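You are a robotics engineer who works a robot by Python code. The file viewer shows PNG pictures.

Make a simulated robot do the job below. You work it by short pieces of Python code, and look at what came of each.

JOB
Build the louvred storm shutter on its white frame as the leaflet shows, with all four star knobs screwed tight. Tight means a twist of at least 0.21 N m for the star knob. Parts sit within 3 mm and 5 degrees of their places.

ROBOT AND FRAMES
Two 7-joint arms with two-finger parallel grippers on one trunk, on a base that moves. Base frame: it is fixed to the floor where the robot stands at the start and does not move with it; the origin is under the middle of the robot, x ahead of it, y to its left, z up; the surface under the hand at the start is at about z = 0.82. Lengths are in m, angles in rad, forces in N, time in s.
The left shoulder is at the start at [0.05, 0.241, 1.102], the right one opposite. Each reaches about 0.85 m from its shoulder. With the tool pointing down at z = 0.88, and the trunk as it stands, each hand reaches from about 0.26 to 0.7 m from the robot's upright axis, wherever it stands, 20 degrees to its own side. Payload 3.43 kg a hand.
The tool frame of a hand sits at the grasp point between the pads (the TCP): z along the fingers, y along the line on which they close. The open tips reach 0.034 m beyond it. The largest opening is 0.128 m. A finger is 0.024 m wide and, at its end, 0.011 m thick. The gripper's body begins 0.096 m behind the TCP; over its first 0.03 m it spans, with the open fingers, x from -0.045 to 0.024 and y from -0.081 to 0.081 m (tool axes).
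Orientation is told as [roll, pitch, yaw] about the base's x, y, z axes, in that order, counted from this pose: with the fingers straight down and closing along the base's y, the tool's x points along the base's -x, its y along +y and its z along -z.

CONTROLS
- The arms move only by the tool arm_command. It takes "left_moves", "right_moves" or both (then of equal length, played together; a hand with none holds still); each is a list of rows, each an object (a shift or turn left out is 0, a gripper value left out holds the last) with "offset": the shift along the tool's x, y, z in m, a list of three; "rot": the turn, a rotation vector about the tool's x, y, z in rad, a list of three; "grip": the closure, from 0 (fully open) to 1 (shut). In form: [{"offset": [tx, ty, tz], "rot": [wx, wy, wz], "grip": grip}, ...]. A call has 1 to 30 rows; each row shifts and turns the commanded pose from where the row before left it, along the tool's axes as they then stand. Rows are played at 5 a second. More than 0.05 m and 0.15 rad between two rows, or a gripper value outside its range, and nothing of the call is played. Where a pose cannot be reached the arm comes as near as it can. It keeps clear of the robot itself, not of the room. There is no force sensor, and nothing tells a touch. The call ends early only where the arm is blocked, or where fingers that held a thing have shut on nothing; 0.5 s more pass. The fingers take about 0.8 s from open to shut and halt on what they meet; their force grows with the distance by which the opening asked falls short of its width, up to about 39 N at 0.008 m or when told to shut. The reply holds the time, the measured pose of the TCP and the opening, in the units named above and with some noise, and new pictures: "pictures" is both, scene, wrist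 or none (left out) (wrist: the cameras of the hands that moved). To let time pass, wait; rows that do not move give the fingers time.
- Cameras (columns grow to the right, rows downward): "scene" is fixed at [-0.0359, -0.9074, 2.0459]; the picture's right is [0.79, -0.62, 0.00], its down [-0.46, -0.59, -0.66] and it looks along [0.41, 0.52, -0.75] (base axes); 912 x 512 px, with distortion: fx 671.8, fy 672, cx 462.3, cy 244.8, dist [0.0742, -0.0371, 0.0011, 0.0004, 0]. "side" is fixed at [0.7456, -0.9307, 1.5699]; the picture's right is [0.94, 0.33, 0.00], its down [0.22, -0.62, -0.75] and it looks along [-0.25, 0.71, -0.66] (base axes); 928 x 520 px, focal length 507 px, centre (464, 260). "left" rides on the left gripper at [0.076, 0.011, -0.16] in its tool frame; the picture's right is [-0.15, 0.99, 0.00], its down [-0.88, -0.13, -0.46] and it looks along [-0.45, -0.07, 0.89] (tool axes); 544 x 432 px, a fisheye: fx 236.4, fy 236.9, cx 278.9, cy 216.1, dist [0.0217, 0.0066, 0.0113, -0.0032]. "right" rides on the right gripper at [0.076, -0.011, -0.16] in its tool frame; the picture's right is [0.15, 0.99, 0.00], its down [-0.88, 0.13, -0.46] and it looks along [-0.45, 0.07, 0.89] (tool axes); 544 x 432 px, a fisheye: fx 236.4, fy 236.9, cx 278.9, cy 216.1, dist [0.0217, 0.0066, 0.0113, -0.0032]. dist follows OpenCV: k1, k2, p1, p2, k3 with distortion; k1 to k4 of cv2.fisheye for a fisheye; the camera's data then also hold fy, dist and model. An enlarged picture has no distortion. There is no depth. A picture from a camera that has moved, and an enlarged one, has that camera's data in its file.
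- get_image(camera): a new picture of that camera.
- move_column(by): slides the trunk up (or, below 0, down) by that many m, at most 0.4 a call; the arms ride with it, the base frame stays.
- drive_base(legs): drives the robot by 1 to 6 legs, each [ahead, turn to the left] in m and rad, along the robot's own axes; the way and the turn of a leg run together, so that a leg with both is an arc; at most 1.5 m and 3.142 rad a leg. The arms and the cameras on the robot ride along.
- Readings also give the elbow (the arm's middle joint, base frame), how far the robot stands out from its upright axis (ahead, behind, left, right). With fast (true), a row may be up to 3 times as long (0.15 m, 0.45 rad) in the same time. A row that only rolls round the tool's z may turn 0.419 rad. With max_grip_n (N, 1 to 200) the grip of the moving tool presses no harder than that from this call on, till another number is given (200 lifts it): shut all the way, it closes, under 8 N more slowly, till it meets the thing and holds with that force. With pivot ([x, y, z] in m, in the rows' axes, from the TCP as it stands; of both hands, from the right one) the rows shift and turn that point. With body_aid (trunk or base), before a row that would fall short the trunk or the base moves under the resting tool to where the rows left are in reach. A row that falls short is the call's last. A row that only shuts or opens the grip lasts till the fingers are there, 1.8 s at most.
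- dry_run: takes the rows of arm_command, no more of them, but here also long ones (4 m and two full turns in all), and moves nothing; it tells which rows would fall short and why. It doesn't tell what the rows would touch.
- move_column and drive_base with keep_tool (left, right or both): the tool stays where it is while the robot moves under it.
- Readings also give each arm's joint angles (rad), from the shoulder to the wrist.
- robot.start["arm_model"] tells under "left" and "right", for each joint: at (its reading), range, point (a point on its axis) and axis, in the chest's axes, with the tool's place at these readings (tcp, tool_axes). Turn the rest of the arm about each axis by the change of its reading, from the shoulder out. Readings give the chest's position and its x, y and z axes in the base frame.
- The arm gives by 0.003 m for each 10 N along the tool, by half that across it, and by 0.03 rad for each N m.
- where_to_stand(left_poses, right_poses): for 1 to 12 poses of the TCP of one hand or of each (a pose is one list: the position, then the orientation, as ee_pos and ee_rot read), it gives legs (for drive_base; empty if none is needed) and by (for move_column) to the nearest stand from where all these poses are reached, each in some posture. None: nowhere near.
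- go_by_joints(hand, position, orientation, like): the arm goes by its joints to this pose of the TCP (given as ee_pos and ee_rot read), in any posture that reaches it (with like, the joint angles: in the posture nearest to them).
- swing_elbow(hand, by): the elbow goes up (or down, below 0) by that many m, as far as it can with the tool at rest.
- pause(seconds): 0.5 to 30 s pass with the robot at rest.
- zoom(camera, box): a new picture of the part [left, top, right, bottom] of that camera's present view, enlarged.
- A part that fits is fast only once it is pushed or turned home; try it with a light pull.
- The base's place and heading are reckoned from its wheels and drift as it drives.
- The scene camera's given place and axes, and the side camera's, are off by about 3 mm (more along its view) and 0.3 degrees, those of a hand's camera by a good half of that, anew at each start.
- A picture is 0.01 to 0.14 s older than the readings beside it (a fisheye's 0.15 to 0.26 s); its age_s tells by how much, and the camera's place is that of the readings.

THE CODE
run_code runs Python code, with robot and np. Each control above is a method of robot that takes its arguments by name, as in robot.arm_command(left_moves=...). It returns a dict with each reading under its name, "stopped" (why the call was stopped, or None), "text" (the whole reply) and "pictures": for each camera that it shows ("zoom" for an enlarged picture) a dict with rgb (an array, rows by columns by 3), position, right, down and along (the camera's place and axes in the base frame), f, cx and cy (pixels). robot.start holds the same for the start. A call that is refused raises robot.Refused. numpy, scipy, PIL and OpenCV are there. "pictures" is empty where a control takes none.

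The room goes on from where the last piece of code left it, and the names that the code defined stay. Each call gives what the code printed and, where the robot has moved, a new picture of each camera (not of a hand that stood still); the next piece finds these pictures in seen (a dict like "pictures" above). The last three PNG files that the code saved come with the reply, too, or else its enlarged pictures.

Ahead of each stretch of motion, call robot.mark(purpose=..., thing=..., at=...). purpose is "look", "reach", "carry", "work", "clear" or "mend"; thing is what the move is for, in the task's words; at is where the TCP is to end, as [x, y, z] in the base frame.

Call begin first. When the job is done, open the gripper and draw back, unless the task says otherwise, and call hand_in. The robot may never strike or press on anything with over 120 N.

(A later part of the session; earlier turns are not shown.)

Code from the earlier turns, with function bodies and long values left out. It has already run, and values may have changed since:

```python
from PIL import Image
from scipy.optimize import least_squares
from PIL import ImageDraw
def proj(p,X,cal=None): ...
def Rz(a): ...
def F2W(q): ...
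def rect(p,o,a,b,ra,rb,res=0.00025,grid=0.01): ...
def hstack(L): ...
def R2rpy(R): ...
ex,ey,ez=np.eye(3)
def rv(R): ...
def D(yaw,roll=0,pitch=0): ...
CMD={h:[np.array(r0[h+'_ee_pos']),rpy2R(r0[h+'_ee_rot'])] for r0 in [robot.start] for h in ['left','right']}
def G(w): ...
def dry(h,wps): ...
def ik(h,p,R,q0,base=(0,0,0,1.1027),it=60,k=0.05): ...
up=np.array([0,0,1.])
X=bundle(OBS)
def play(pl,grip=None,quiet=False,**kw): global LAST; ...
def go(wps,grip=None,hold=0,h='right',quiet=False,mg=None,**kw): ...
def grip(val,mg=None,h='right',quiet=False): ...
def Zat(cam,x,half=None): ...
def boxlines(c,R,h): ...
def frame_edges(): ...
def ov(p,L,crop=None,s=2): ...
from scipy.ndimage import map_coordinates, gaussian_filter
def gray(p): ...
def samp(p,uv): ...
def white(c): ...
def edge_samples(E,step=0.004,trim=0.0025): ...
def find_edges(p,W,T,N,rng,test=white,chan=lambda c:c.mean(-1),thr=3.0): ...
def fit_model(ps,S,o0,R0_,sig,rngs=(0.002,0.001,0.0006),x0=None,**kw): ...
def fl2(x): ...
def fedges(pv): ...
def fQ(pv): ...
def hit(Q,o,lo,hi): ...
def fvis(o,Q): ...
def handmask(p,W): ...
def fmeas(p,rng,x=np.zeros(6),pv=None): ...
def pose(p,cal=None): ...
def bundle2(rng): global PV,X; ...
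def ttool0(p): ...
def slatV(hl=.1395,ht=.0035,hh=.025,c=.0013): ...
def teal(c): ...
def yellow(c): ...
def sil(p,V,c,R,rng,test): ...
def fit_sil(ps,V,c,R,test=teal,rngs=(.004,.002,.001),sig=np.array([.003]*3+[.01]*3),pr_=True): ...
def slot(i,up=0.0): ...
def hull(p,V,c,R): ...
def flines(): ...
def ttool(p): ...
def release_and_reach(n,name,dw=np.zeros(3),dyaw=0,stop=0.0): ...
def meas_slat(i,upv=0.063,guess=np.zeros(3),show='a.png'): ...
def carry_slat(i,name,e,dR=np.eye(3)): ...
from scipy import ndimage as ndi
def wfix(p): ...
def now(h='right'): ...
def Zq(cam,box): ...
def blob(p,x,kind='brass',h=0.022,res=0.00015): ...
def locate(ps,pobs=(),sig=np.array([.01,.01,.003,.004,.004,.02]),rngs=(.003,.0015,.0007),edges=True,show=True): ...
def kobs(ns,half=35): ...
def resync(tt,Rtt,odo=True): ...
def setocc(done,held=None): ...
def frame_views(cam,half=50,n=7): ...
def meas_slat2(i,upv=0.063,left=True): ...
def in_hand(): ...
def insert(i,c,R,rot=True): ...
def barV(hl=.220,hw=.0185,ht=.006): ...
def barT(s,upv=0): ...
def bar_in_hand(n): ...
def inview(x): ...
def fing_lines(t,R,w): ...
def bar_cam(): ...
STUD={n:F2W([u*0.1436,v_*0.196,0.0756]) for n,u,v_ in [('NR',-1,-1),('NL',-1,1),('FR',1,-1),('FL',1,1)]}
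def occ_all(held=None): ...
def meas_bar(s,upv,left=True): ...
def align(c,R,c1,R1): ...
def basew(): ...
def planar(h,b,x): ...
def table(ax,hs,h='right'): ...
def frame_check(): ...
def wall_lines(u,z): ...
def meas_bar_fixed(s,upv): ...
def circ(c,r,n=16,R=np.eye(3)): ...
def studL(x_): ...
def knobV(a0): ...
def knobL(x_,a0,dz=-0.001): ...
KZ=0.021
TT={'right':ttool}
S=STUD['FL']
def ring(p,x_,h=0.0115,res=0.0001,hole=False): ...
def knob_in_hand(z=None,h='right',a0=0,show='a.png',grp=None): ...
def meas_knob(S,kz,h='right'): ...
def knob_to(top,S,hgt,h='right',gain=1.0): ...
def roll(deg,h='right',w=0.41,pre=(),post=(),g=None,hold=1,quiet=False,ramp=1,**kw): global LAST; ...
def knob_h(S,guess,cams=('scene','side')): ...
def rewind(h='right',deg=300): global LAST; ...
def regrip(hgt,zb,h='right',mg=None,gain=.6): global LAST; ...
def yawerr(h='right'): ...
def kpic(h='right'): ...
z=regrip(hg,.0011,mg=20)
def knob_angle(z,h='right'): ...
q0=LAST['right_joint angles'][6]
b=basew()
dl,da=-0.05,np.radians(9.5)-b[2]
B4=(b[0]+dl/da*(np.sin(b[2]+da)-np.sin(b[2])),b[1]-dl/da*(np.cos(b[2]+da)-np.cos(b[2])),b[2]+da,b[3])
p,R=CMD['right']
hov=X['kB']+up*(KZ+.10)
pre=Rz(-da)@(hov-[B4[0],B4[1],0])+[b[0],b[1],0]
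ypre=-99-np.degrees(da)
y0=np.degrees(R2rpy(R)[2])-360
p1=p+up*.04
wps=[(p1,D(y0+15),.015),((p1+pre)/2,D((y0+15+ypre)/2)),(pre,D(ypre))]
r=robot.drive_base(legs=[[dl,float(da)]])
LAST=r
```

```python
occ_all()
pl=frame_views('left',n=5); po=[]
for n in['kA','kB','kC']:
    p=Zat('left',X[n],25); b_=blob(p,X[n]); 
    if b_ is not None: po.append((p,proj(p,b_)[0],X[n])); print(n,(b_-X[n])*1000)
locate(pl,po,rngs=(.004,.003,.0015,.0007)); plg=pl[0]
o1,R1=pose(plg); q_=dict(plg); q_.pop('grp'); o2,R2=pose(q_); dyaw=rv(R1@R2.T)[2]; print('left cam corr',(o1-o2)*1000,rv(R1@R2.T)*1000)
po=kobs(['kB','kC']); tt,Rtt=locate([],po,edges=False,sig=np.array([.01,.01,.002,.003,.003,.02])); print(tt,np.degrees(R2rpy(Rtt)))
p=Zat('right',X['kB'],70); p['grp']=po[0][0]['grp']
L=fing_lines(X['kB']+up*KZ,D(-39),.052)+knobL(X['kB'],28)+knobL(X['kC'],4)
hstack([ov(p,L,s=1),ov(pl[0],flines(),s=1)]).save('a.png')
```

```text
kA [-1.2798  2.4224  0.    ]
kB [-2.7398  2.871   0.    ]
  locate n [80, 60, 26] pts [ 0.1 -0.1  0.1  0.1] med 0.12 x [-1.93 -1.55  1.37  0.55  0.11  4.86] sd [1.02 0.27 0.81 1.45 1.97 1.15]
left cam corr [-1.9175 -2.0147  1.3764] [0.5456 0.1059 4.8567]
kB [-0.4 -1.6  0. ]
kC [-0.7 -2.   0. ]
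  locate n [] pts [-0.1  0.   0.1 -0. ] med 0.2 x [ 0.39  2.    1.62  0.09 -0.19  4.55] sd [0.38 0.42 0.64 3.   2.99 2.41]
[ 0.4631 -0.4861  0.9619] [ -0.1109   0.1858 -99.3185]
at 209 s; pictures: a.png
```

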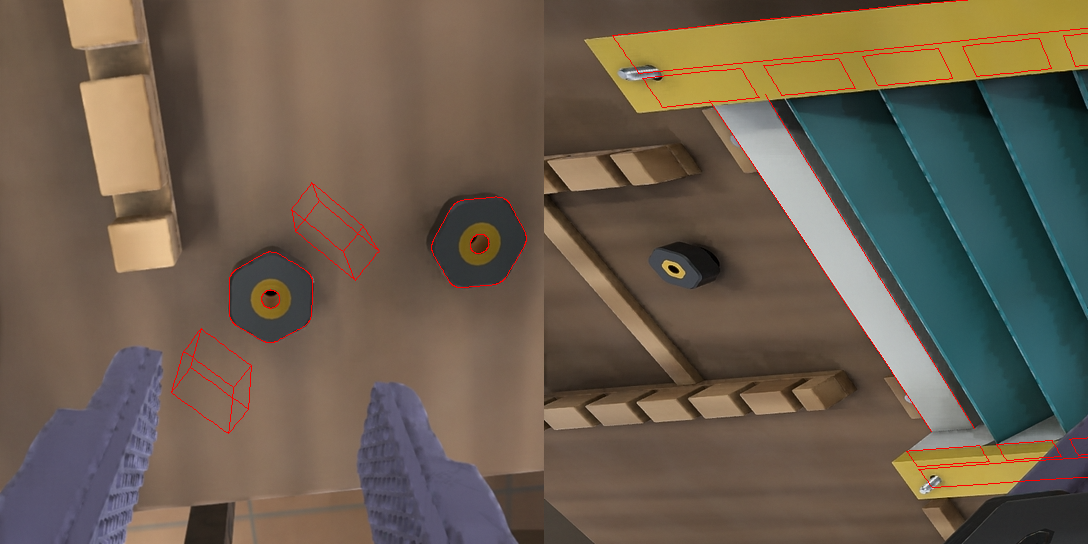

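```python
resync(tt,Rtt); zb=0.0016
g=X['kB']+up*KZ; Rk=D(-39); S=STUD['NR']; Rs=D(81)
r=dry('right',[(g+up*.035,Rk),(g,Rk),(g+up*.1,Rk),(S+up*.075,Rs),(S+up*.027,Rs),(S+up*.027,D(81-150)),(S+up*.027,D(81-300))]); assert 'every row' in r['text']
robot.mark(purpose='reach',thing='second star knob',at=g.tolist())
go([(g+up*.035,Rk,.015),(g+up*.002,Rk)],hold=2,vmax=.03,wmax=.147,ramp=1)
def pick_knob(n,zb,h='right'):
    a,R_=TT[h](now(h)); k=knob_in_hand(a[2]+zb-X[n][2],h); assert np.abs(k-[0,0,KZ]).max()<.005
    p,R=CMD[h]; q=(p+R@((k-[0,0,KZ])*[.8,.8,.9]),R)
    play({h:[q]},{h:{0:G(0.038)}},quiet=True,max_grip_n=16)
    grip(1.0,h=h); a,R_=TT[h](now(h)); kz=a[2]+zb-X[n][2]; k=knob_in_hand(kz,h,a0=7); assert .026<LAST[h+'_opening']<.0315
    return k
k=pick_knob('kB',zb); kz=k[2]; print(knob_angle(kz))
```

```text
every row is in reach
t 211.8 stopped None chest [0.0418, -0.189, 1.1032]
  right [ 0.4656 -0.4789  0.8619] [ -0.02   0.15 -39.1 ] open 0.0518 q [1.286, 1.353, -1.276, 2.082, -1.614, 1.614, -1.58] | err mm [0.1 0.8 0.2] mrad [ 1.3  2.3 -1.7]
  knob in tool [-1.04 -0.83 24.59]
t 213.8 stopped None chest [0.0418, -0.189, 1.1032]
  right [ 0.4651 -0.4813  0.8574] [ -0.06   0.07 -39.17] open 0.03 q [1.278, 1.356, -1.281, 2.08, -1.621, 1.602, -1.585] | err mm [-0.7 -0.5 -1.1] mrad [-0.   1.7 -2.9]
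  knob in tool [ 0.63  0.18 20.08]
(8.4, 29.4)
at 214 s; pictures: scene, right, side, a.png
```

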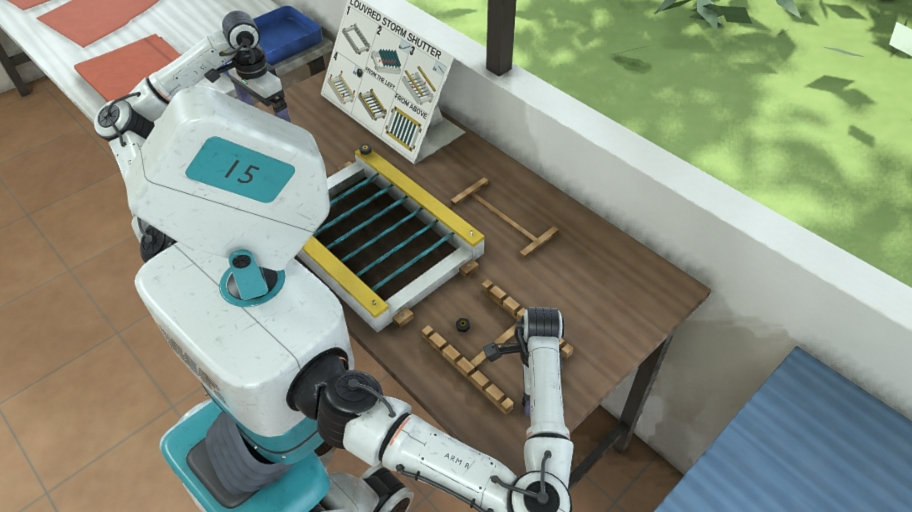

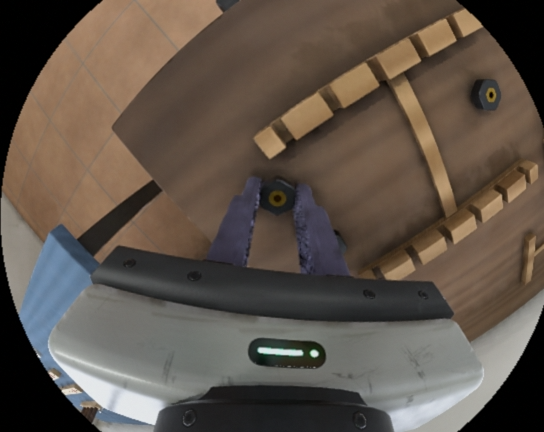

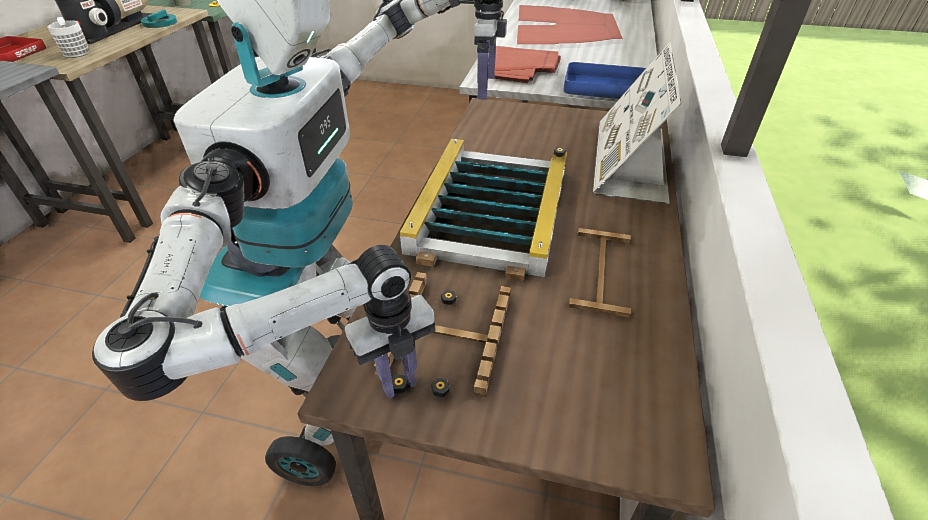

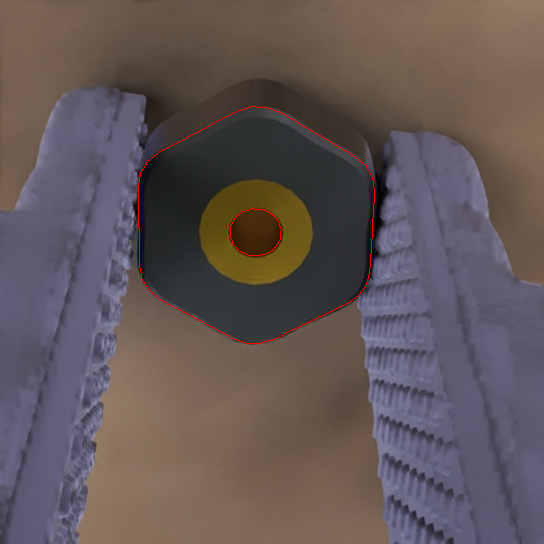

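```python
def carry_knob(name,S,Rs,k,h='right',mid=None,zb=0.0,lift=.105):
    p,R=CMD[h]; robot.mark(purpose='carry',thing=name,at=(S+up*(k[2]+.010)).tolist())
    wps=[(p+up*lift,R,.035)]+(mid or [])+[(S+up*(k[2]+.018+.03),Rs,.02),(S+up*(k[2]+.018+.006)-Rs@[k[0],k[1],0],Rs)]
    go(wps,hold=2,vmax=.04,wmax=.147,h=h)
carry_knob('second star knob',S,Rs,k)
top,Rtt=meas_knob(S,kz)
```

```text
t 218.1 stopped None chest [0.0421, -0.1884, 1.103]
  right [ 0.3375 -0.1251  0.9418] [-0.04 -0.23 81.11] open 0.03 q [1.67, 0.19, -1.41, 1.998, -1.408, 1.689, -2.573] | err mm [ 0.7 -1.   0.8] mrad [ 3.8 -1.2  1.9]
  locate n [73, 32] pts [] med 0.1 x [-0.13  1.34  0.05 -1.23  0.07 -1.36] sd [3.98 0.49 0.7  2.42 2.82 1.04]
  knob in tool [ 0.62  0.16 20.08]
  wrist: knob top - stud [-0.41  0.45 24.71] tilt [1.7 2.1]
   scene [ 1.31  0.81 24.71]
  fused [ 0.79  0.27 25.48]
at 218 s; pictures: scene, right, side, a.png
```

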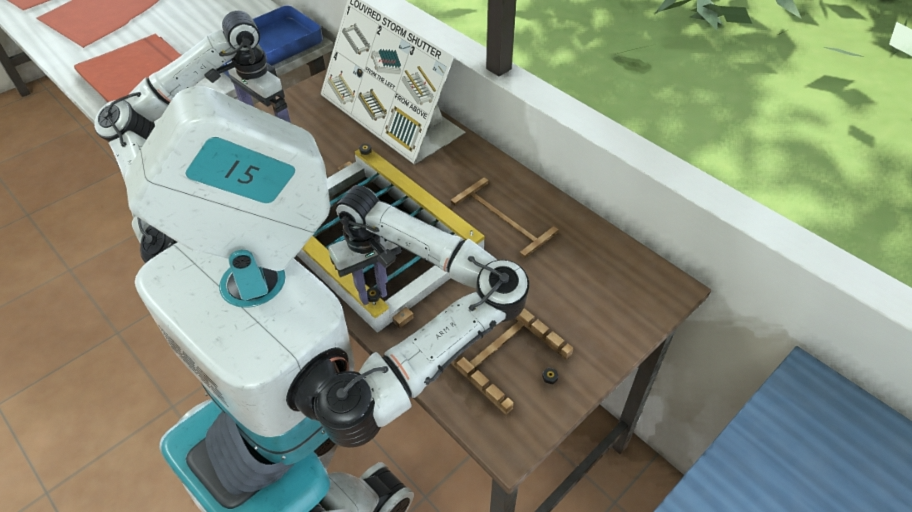

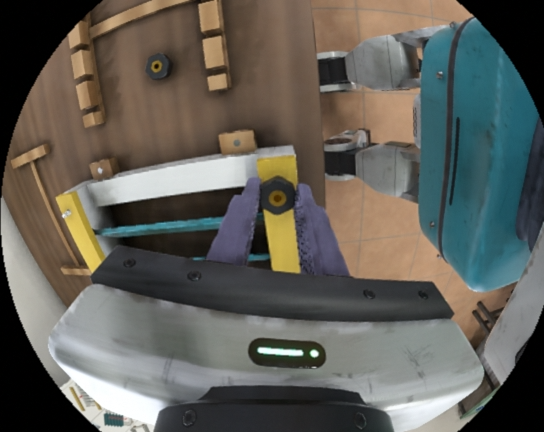

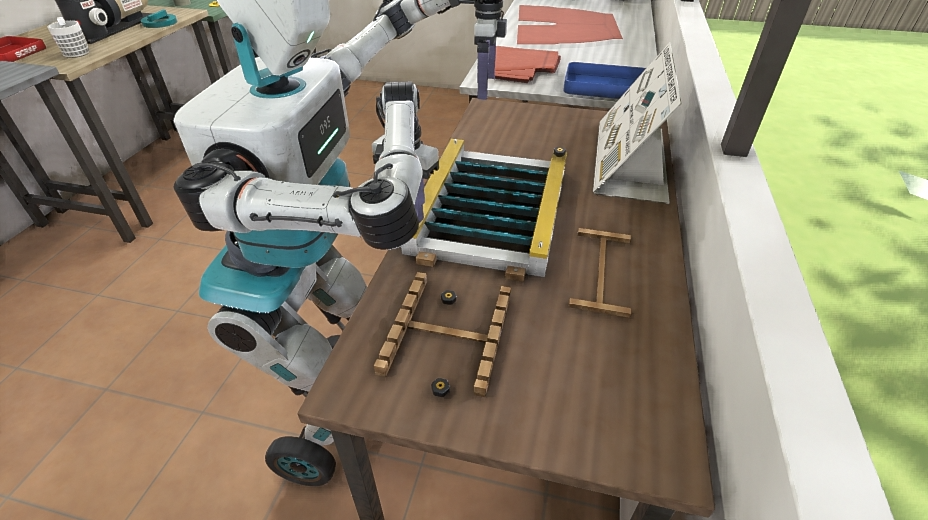

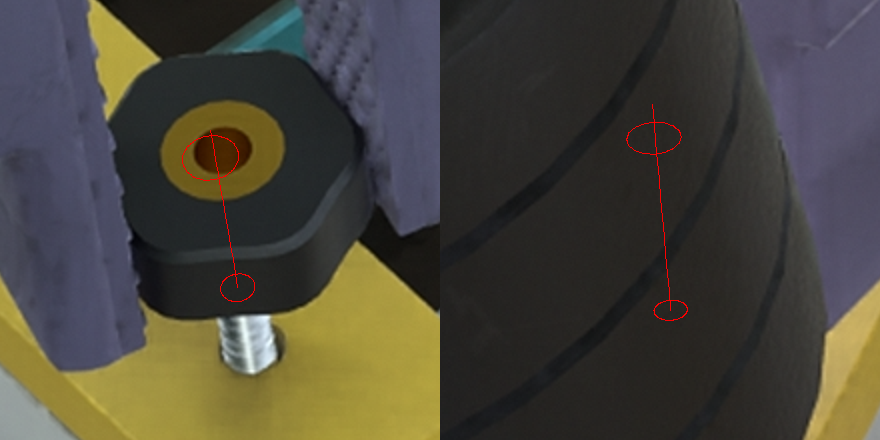

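```python
X['sc4']=F2W([.1001,.2335,.0188]); X['sc3']=F2W([-.1001,.2335,.0188])
def disc(p,x_,h=.0085,res=.0001):
    x_=np.array(x_,float)
    for it in range(2):
        a=gaussian_filter(np.array(rect(p,x_,ex,ey,(-h,h),(-h,h),res=res,grid=0)).astype(float),(1,1,0)); s=a[...,0]-a[...,2]
        lo,hi=np.percentile(s,8),np.percentile(s,65)
        if hi-lo<20: return None
        m=ndi.binary_opening(s<(lo+hi)/2,iterations=4); l,n_=ndi.label(m)
        if n_==0: return None
        ar=ndi.sum(m,l,range(1,n_+1))*res**2; j=np.argmin(np.abs(np.log(ar/4.9e-5))); cy,cx=ndi.center_of_mass(l==j+1); x_=x_+[-h+cx*res,h-cy*res,0]
    yy,xx=np.where(l==j+1); ev=np.linalg.eigvalsh(np.cov(xx,yy))
    return x_ if .8<ar[j]/4.9e-5<1.3 and ev[1]/ev[0]<1.45 else None
LOOSE=['kA','kC']
def inview(x_,h='right'):
    p=now(h); u,v_=proj(p,x_)[0]; return 12<u<532 and 12<v_<420 and np.hypot(u-279,v_-216)<255 and handmask(p,np.array([x_]))[0]
def landmarks(h):
    out=[]
    for n in LOOSE+['sc1','sc2','sc3','sc4']:
        if not inview(X[n],h): continue
        p=Zat(h,X[n],30)
        if np.linalg.norm(pose(p)[0]-X[n])>.42: continue
        b=ring(p,X[n]) if n[0]=='k' else disc(p,X[n])
        if b is not None and np.linalg.norm(b-X[n])<.006: out.append((p,proj(p,b)[0],X[n])); print('   lm',n,np.round((b-X[n])*1000,1),end=';')
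    return out
def meas_knob(S,kz,h='right'):
    global ZB
    occ_all(); ps=frame_views(h,n=5); po=landmarks(h); a0=TT[h](now(h))[0]
    locate(ps,po,sig=np.array([.004,.004,.002,.003,.003,.006]),rngs=(.003,.0015,.0007)); p0=(ps+[o[0] for o in po])[0]; tt,Rtt=TT[h](p0); ZB=tt[2]-a0[2]
    k=knob_in_hand(kz,h,show=None,grp=p0['grp']); top=tt+Rtt@k; print('  wrist: knob top - stud',np.round((top-S)*1000,2),'tilt',np.round(Rtt[:2,2]*1000,1))
    obs=[];I=[]
    for cam in('scene','side'):
        p=Zat(cam,top,50); b=ring(p,top,hole=True)
        if b is not None: obs.append((p,proj(p,b)[0])); print('  ',cam,np.round((b-S)*1000,2))
        I.append(ov(p,circ(top,.0032)+circ(S,.002)+[(S,S+up*.03)],(top-up*.012,220),2))
    def f(x_): return np.concatenate([(x_-top)/[.0004,.0004,.0006]]+[(proj(p,x_)[0]-uv)/.6 for p,uv in obs])
    top=least_squares(f,top,x_scale=1e-3).x; print('  fused',np.round((top-S)*1000,2)); hstack(I).save('a.png'); return top,Rtt
top,Rtt=meas_knob(S,kz)
```

```text
lm kA [-1.7 -1.1  0. ];   lm sc1 [-1.8 -1.1  0. ];   lm sc2 [-1.9 -0.7  0. ];  locate n [72, 31] pts [-0.   0.4 -0.1 -1.1 -0.1 -1.4] med 0.2 x [ 1.79  1.25  0.32  0.35  0.22 -1.41] sd [0.17 0.27 0.41 1.97 1.7  0.6 ]
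  knob in tool [ 0.63  0.16 20.08]
  wrist: knob top - stud [ 1.5   0.38 24.98] tilt [1.5 3.7]
   scene [ 1.34  0.47 24.98]
  fused [ 1.36  0.46 24.98]
at 218 s; pictures: a.png
```

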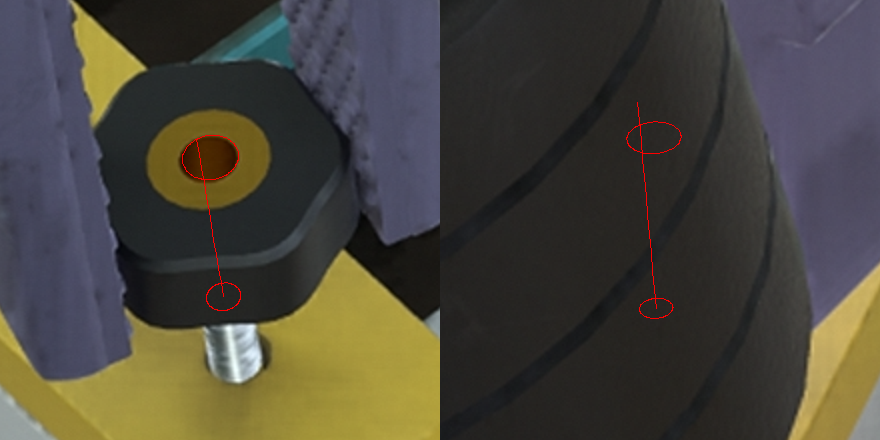

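```python
def seat_on_thread(top,S,kz,h='right'):
    knob_to(top,S,.0192,h,gain=.85); top,Rtt=meas_knob(S,kz,h)
    if np.linalg.norm((top-S)[:2])>.001: print('NOT CENTRED'); return top
    knob_to(top,S,.0140,h,gain=.6); top,Rtt=meas_knob(S,kz,h)
    if (top-S)[2]>.0155: print('NOT ENTERED'); return top
    knob_to(top,S,.0084,h,gain=.5); top,Rtt=meas_knob(S,kz,h); return top
top=seat_on_thread(top,S,kz); print([l for l in LAST['text'].split('\n') if 'allow' in l])
```

```text
t 219.0 stopped None chest [0.0422, -0.1885, 1.103]
  right [ 0.3358 -0.1233  0.9364] [ 0.03 -0.15 81.1 ] open 0.03 q [1.662, 0.187, -1.421, 2.0, -1.421, 1.682, -2.569] | err mm [0.1 1.2 1.2] mrad [2.6 0.1 1.7]
   lm kA [-2.  -0.2  0. ];   lm sc1 [-2.4 -0.2  0. ];   lm sc2 [-2.5  0.6  0. ];  locate n [73, 32] pts [ 0.1  0.4 -0.1 -1.  -0.3 -1.5] med 0.21 x [ 2.47  0.43 -0.2   1.43 -1.23 -3.42] sd [0.16 0.26 0.4  1.94 1.66 0.59]
  knob in tool [ 0.63  0.15 20.08]
  wrist: knob top - stud [ 0.4   1.37 19.07] tilt [1.6 3.6]
   scene [ 0.41  1.71 19.07]
  fused [ 0.34  1.54 19.28]
NOT CENTRED
["right joints allow a turn about the tool's z of: [6.283, -0.349]"]
at 219 s; pictures: scene, right, side, a.png
```

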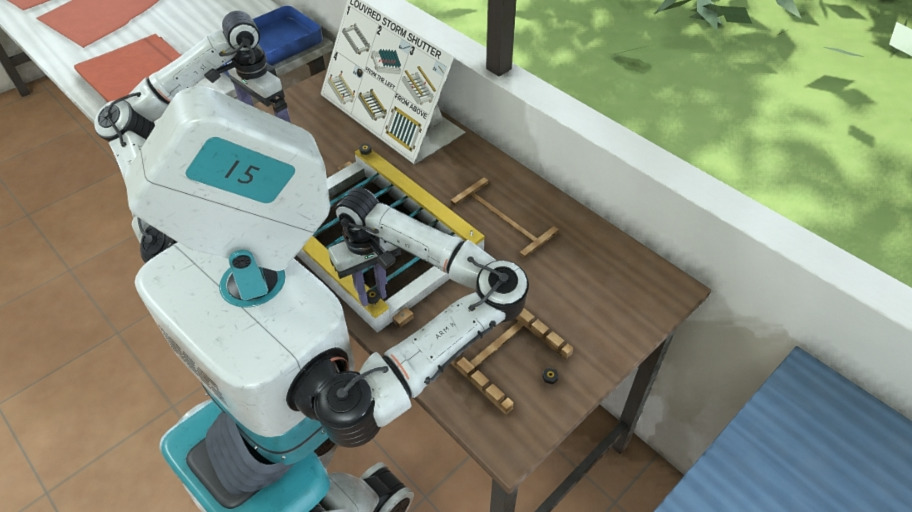

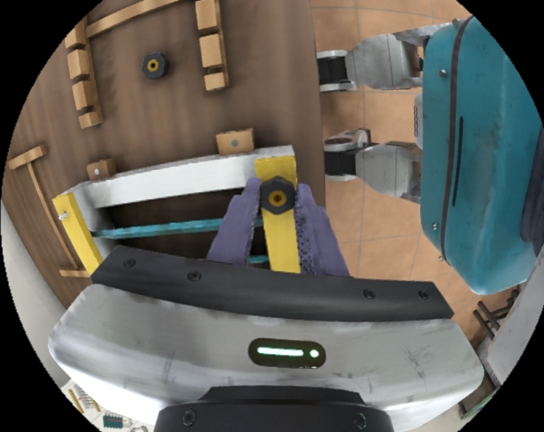

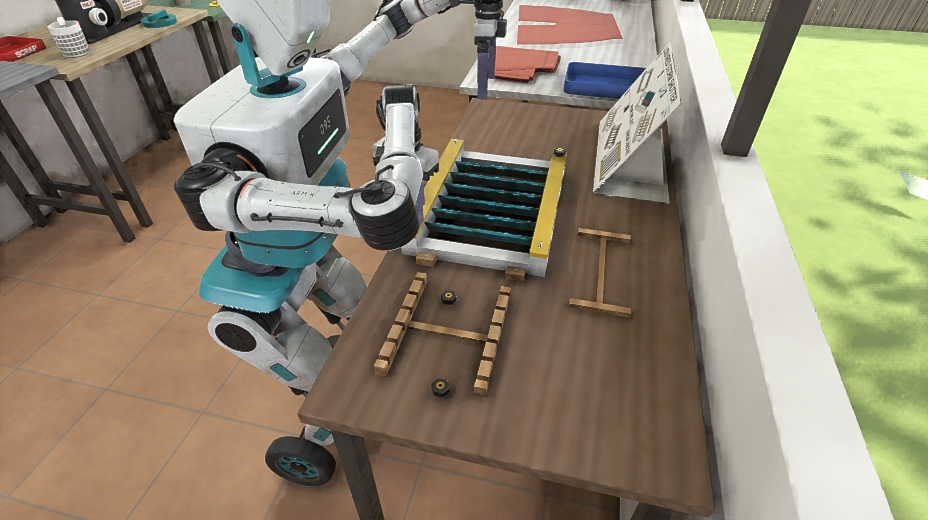

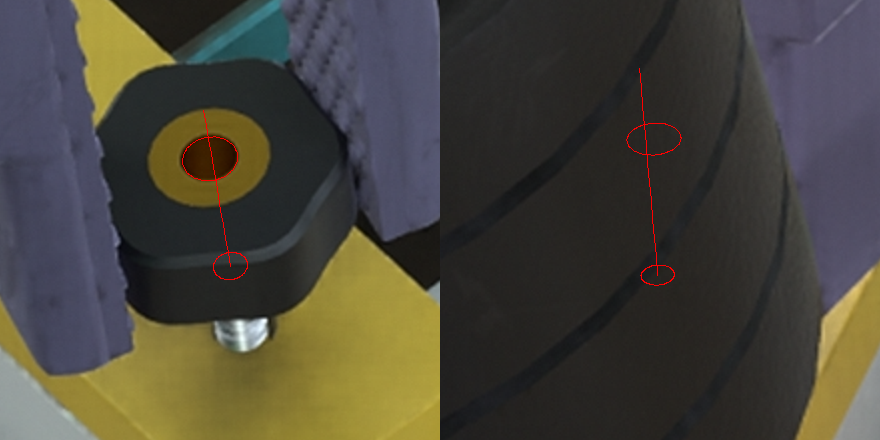

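```python
def seat_on_thread(top,S,kz,h='right'):
    for it in range(3):
        knob_to(top,S,.0188,h,gain=.8); top,Rtt=meas_knob(S,kz,h)
        if np.linalg.norm((top-S)[:2])<.001: break
    else: print('NOT CENTRED'); return top
    knob_to(top,S,.0140,h,gain=.6); top,Rtt=meas_knob(S,kz,h)
    if (top-S)[2]>.0155: print('NOT ENTERED'); return top
    knob_to(top,S,.0084,h,gain=.5); top,Rtt=meas_knob(S,kz,h); return top
top=seat_on_thread(top,S,kz)
```

```text
t 219.7 stopped None chest [0.0422, -0.1885, 1.103]
  right [ 0.3355 -0.125   0.9348] [ 0.03 -0.21 81.07] open 0.03 q [1.662, 0.192, -1.419, 2.005, -1.421, 1.682, -2.569] | err mm [0.1 0.7 0.1] mrad [ 3.7 -0.1  1.2]
   lm kA [-3.3 -0.2  0. ];   lm sc1 [-3.  -0.8  0. ];   lm sc2 [-4.4 -0.2  0. ];  locate n [73, 32] pts [ 0.1  0.4 -0.1 -1.1 -0.3 -1.5] med 0.27 x [ 2.71  0.7   1.35  1.21 -1.61 -2.62] sd [0.16 0.26 0.4  1.94 1.65 0.59]
  knob in tool [ 0.63  0.15 20.08]
  wrist: knob top - stud [ 0.41 -0.07 19.01] tilt [2.3 4.5]
   scene [ 0.7   0.38 19.01]
  fused [ 0.56  0.1  19.37]
t 220.6 stopped None chest [0.0422, -0.1885, 1.103]
  right [ 0.3357 -0.1239  0.9294] [ 0.01 -0.25 81.08] open 0.03 q [1.651, 0.192, -1.431, 2.009, -1.435, 1.674, -2.566] | err mm [0.6 1.9 0.1] mrad [ 4.3 -0.5  1.4]
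   lm kA [-2.3  1.   0. ];   lm sc1 [-2.3  0.6  0. ];   lm sc2 [-2.8  1.4  0. ];  locate n [72, 35] pts [ 0.1  0.3 -0.2 -1.1 -0.1 -1.4] med 0.2 x [ 2.3  -0.53  0.75  0.48  0.34 -2.83] sd [0.15 0.25 0.39 1.93 1.62 0.6 ]
  knob in tool [ 0.64  0.15 20.08]
  wrist: knob top - stud [ 0.13 -0.11 13.05] tilt [0.7 4.3]
   scene [ 0.16  0.34 13.05]
  fused [ 0.07  0.1  13.33]
t 221.5 stopped None chest [0.042, -0.1885, 1.103]
  right [ 0.335  -0.124   0.9256] [ 0.06 -0.27 81.11] open 0.03 q [1.644, 0.194, -1.438, 2.011, -1.443, 1.669, -2.569] | err mm [-0.   1.9  1.2] mrad [4.8 0.3 2. ]
   lm kA [-3.1  0.6  0. ];   lm sc1 [-3.1  0.2  0. ];   lm sc2 [-3.8  0.9  0. ];  locate n [72, 34] pts [ 0.   0.4 -0.1 -1.1 -0.2 -1.3] med 0.22 x [ 3.02 -0.15  0.84  0.4  -0.12 -2.93] sd [0.14 0.24 0.39 1.91 1.62 0.59]
  knob in tool [ 0.61  0.16 20.08]
  wrist: knob top - stud [0.17 0.18 9.27] tilt [0.4 4.7]
   scene [0.3  0.45 9.27]
  fused [0.22 0.28 9.48]
at 222 s; pictures: scene, right, side, a.png
```

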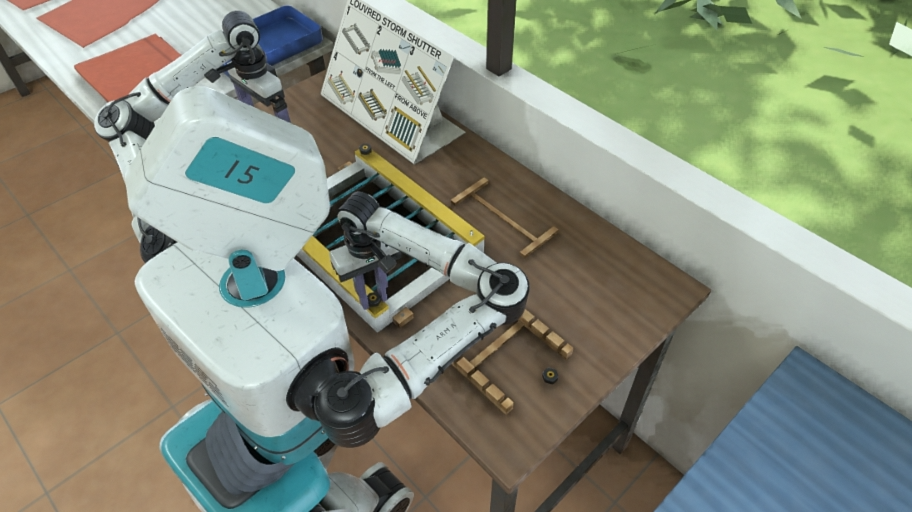

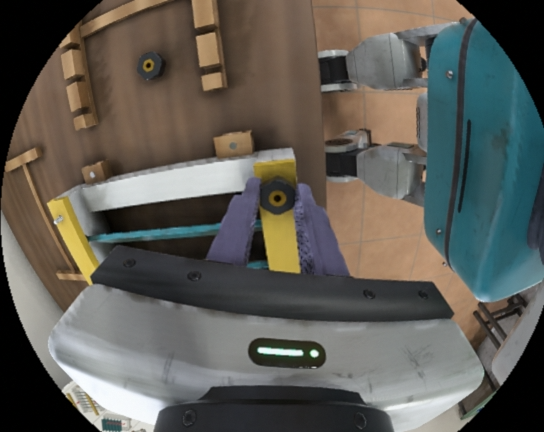

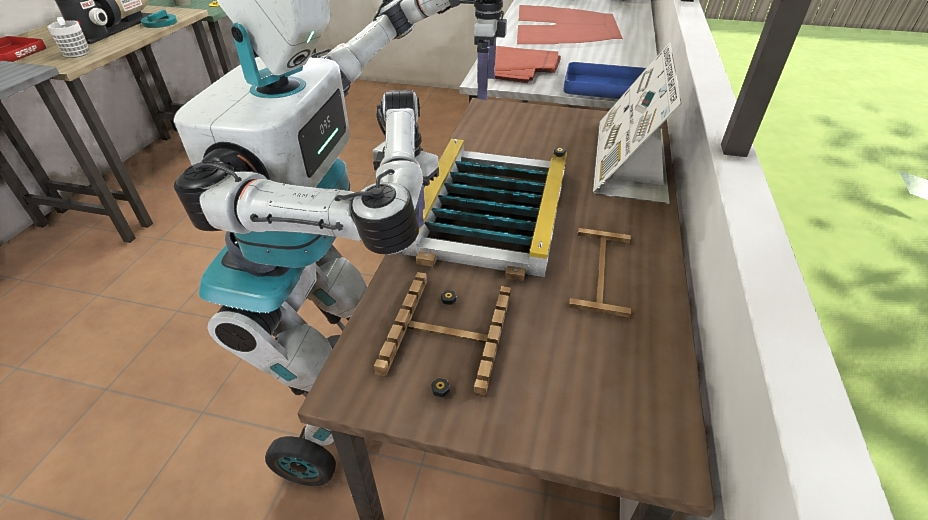

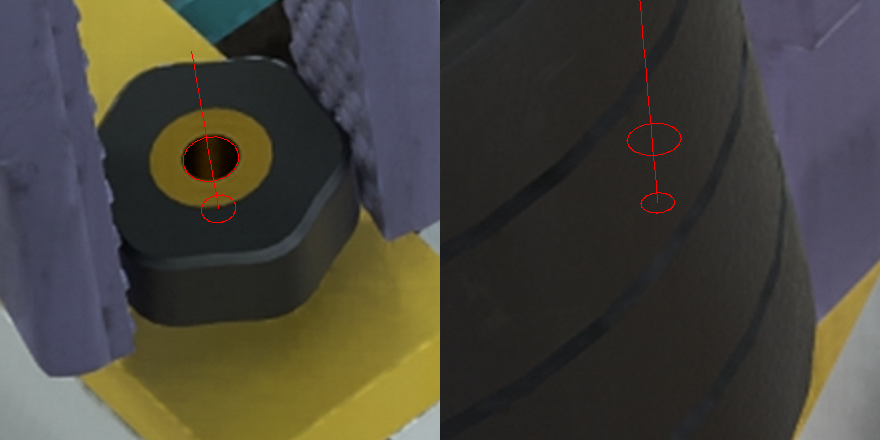

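```python
def run_down(name,zb,h='right',start=0,hg=None):
    robot.mark(purpose='work',thing=name,at=(S+up*(KZ+.006)).tolist())
    if hg is None: H=knob_h(S,.0099); print('start',H); hg=.0099
    for i in range(start,4):
        if i: regrip(hg,zb,h)
        roll(300,h,w=.27,quiet=True); hg-=.000833; e=yawerr(h); o=LAST[h+'_opening']
        H1=knob_h(S,hg)
        if i==0: print('after first stroke',H1)
        assert e<16
        rewind(h); H=knob_h(S,hg); print(i,round(hg*1000,2),H,'lag',round(e,1),'open',o)
        if H: assert abs(np.mean(list(H.values()))/1000-hg)<.0005
    return hg
print(ZB); hg=run_down('second star knob',.0012)
```

```text
0.0008388874976487104
start {'scene': 9.97}
after first stroke {'side': 9.1}
0 9.07 {'scene': 9.19} lag -3.4 open 0.0299
  knob in tool [ 1.02  0.66 18.54]
  gripped 0.0279
1 8.23 {'scene': 8.33} lag -4.2 open 0.0279
  knob in tool [ 0.07 -0.51 20.18]
  gripped 0.0299
2 7.4 {'scene': 7.5} lag -4.6 open 0.0299
  knob in tool [ 0.96 -0.5  20.14]
  gripped 0.0299
3 6.57 {} lag -1.5 open 0.0299
at 261 s; pictures: scene, right, side, a.png
```

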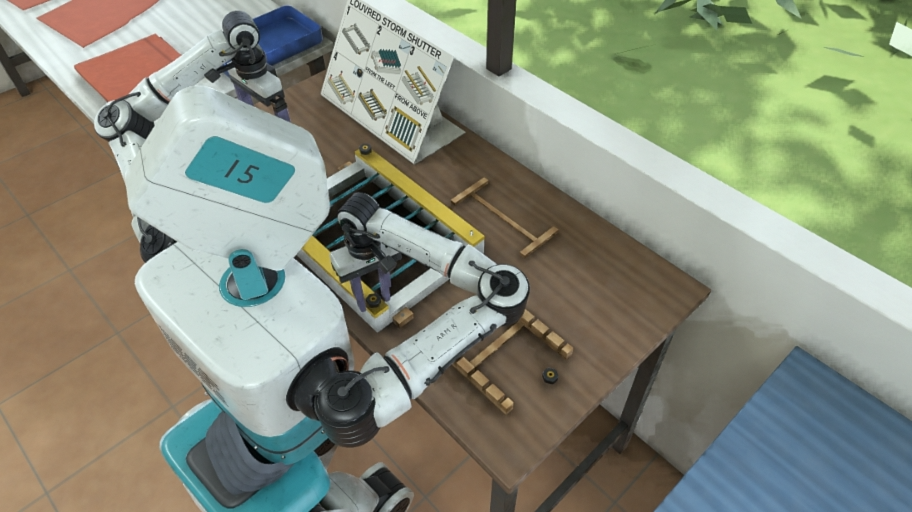

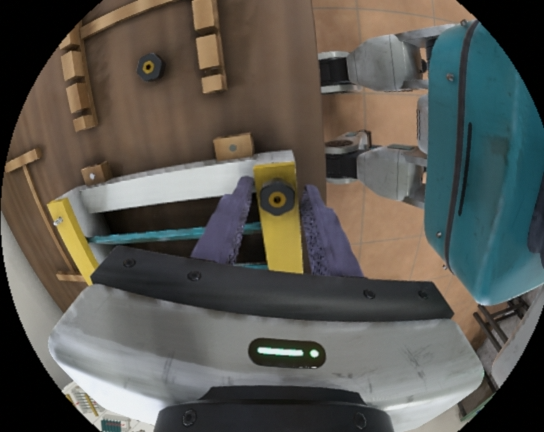

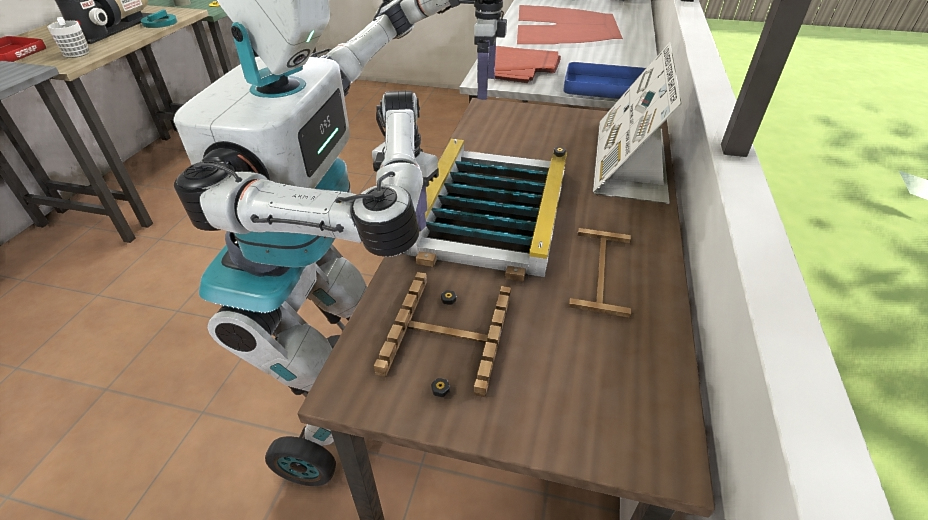

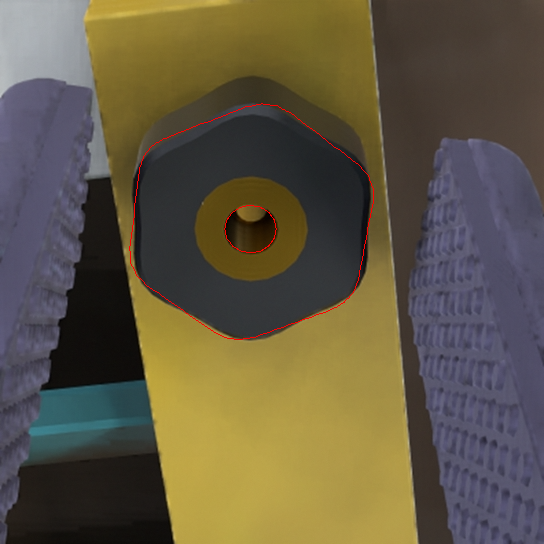

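```python
def tighten(hg,zb,h='right',base=-3.):
    z=regrip(hg,zb,h,mg=200); tot=0; print('  start',round(yawerr(h),1),knob_angle(z,h))
    for d in[245,15,10,8,8,8,8]:
        roll(d,h,w=.27 if d>100 else .09,ramp=2 if d>100 else 0,quiet=True,hold=1); tot+=d; e=yawerr(h); print(tot,'lag',round(e,1),LAST[h+'_opening'],knob_angle(z,h))
        if e-base>16: break
    return z
z=tighten(hg,.0012); print(knob_h(S,.0059))
```

```text
knob in tool [-1.98  0.33 23.48]
  gripped 0.0279
  start 4.6 (7.4, 28.8)
245 lag 7.7 0.0279 (11.6, 28.2)
260 lag 13.6 0.0279 (22.2, 24.1)
{}
at 266 s; pictures: scene, right, side, a.png
```

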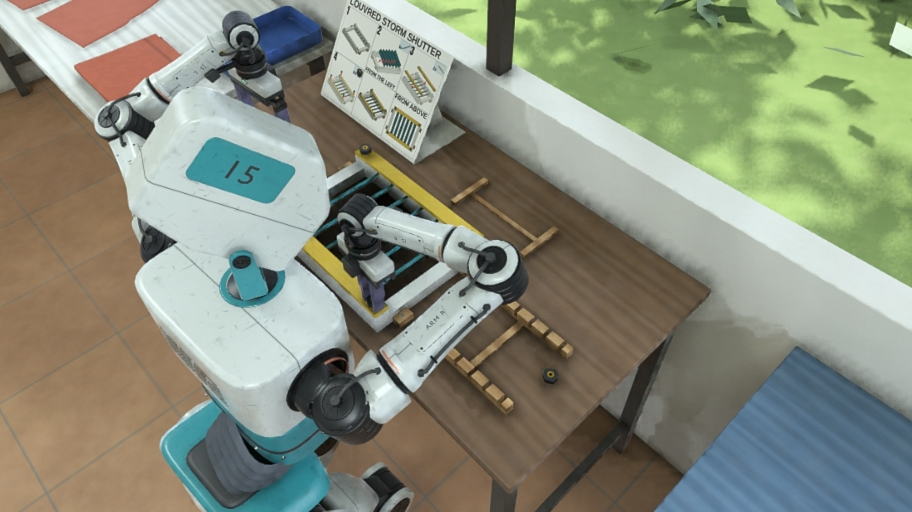

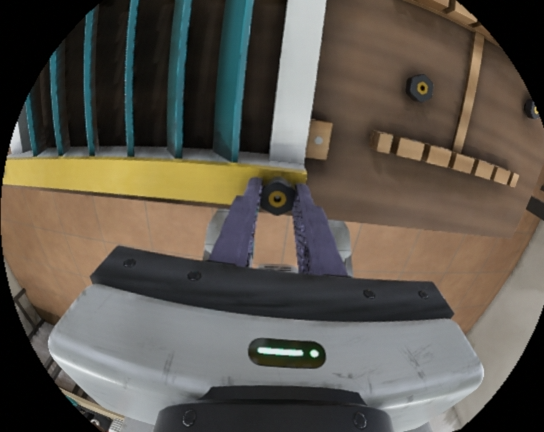

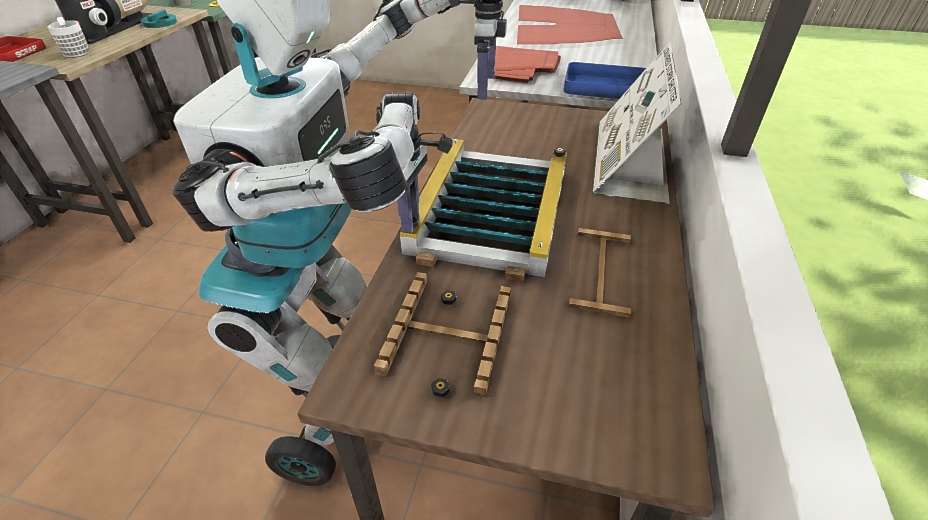

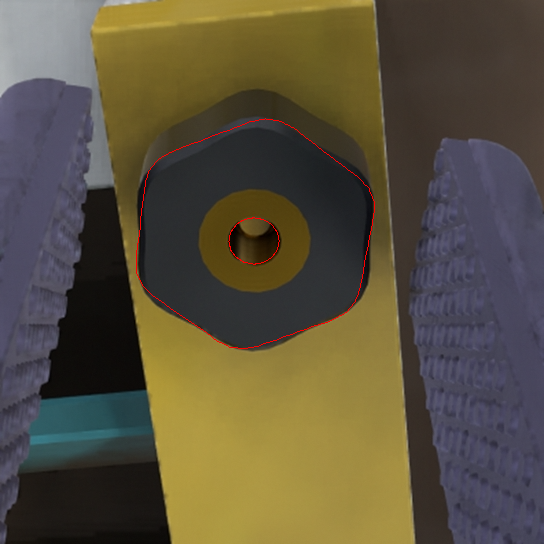

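```python
def ktop(h='right'):
    p=Zq(h,[240,160,320,240]); a,R_=TT[h](p); b=ring(p,a+R_@[0,0,z]); I=rect(p,b,R_[:,1],R_[:,0],(-.02,.02),(-.02,.02),res=.0001,grid=0)
    I=Image.fromarray((255*(np.array(I)/255)**.6).astype(np.uint8)); d=ImageDraw.Draw(I); d.line([(200,0),(200,400)],fill='red')
    for a_ in range(-30,31,10): d.line([(200+r_*np.sin(np.radians(a_)),200+r_*np.cos(np.radians(a_))) for r_ in(168,185)],fill='red')
    return I
I=[ktop()]; I[0].save('b.png')
```

```text
at 266 s; pictures: b.png
```

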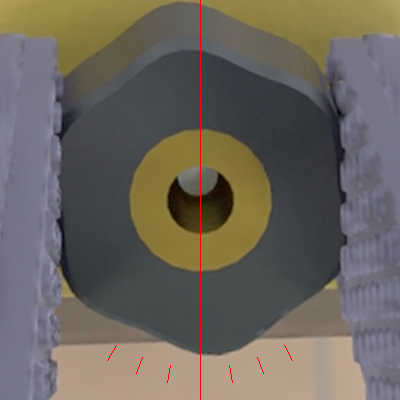

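```python
def open_check(name,h='right'):
    y0=yawerr(h); q0=LAST[h+'_joint angles'][6]
    robot.mark(purpose='clear',thing=name,at=(S+up*.08).tolist())
    grip(G(0.046),h=h); y1=yawerr(h); print('spring mrad',round(y0-y1,1),'joint7',round((LAST[h+'_joint angles'][6]-q0)*1000),'-> N m',round((y0-y1)/30,2),knob_h(S,.0059))
roll(15,w=.09,ramp=0,hold=2); I.append(ktop())
if yawerr()>14: open_check('second star knob'); I.append(ktop())
hstack(I).save('b.png')
```

```text
t 267.4 stopped None
  right [ 0.3353 -0.125   0.9219] [  0.07  -0.01 166.85] open 0.0279 q [1.927, 0.19, -1.691, 2.012, -1.271, 1.382, 2.159] | err mm [0.6 0.8 0. ] mrad [-1.1  0.5 14.9]
t 268.2 stopped None chest [0.0416, -0.1887, 1.1027]
  right [ 0.336  -0.1237  0.922 ] [  0.05   0.01 166.3 ] open 0.0458 q [1.927, 0.19, -1.693, 2.009, -1.271, 1.381, 2.166] | err mm [1.3 2.1 0.1] mrad [-0.8  0.1  5.2]
spring mrad 9.6 joint7 7 -> N m 0.32 {'side': 5.9}
at 268 s; pictures: scene, right, side, b.png
```

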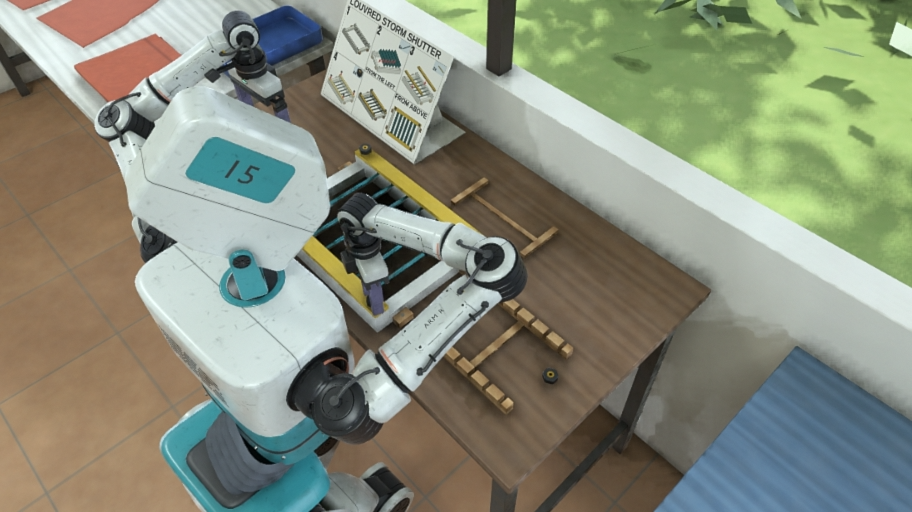

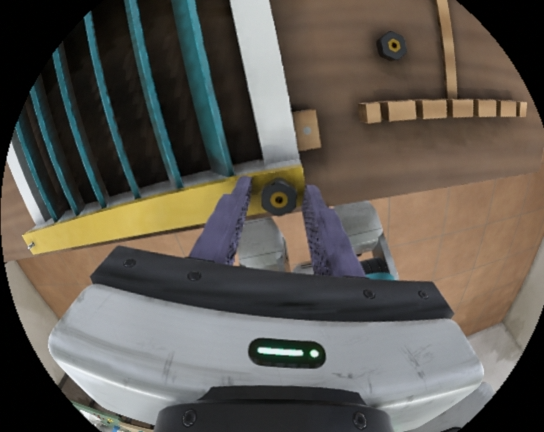

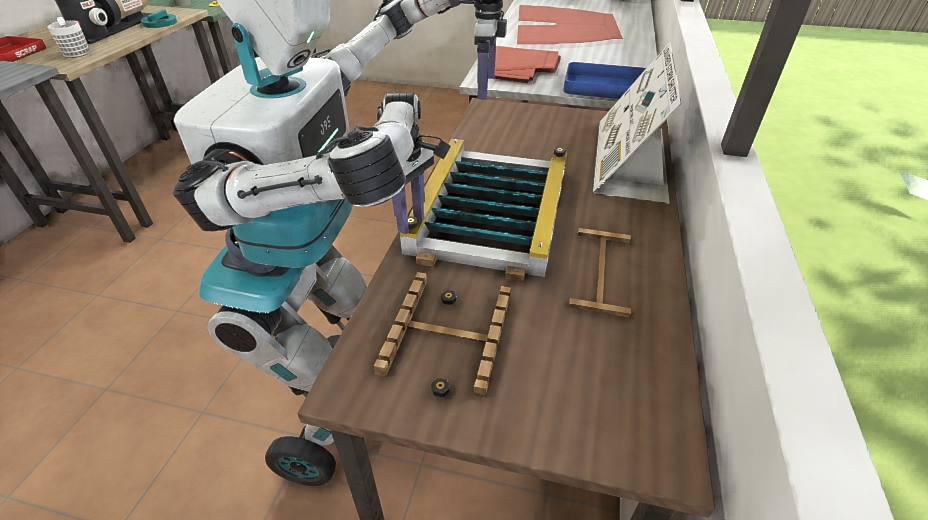

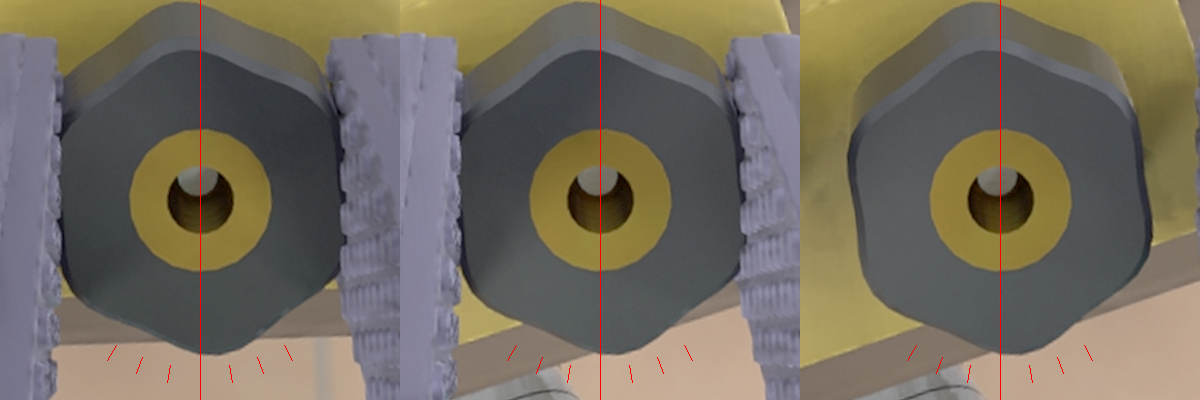

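```python
robot.mark(purpose='work',thing='second star knob',at=CMD['right'][0].tolist())
grip(1.0); tot=275; I=[ktop()]
for d in[12,12,12]:
    roll(d,w=.075,ramp=0,hold=1,quiet=True); tot+=d; e=yawerr(); print(tot,round(e,1),LAST['right_opening'],LAST['right_joint angles']); I.append(ktop())
    if e>26: break
hstack(I).save('b.png')
```

```text
t 269.4 stopped None chest [0.0415, -0.189, 1.1027]
  right [ 0.3354 -0.1255  0.9216] [  0.22   0.03 166.36] open 0.028 q [1.927, 0.19, -1.693, 2.009, -1.269, 1.382, 2.168] | err mm [ 0.6  0.3 -0.3] mrad [-3.9  0.4  6.4]
287 30.7 0.028 [1.944, 0.185, -1.707, 2.011, -1.258, 1.368, 2.347]
at 270 s; pictures: scene, right, side, b.png
```

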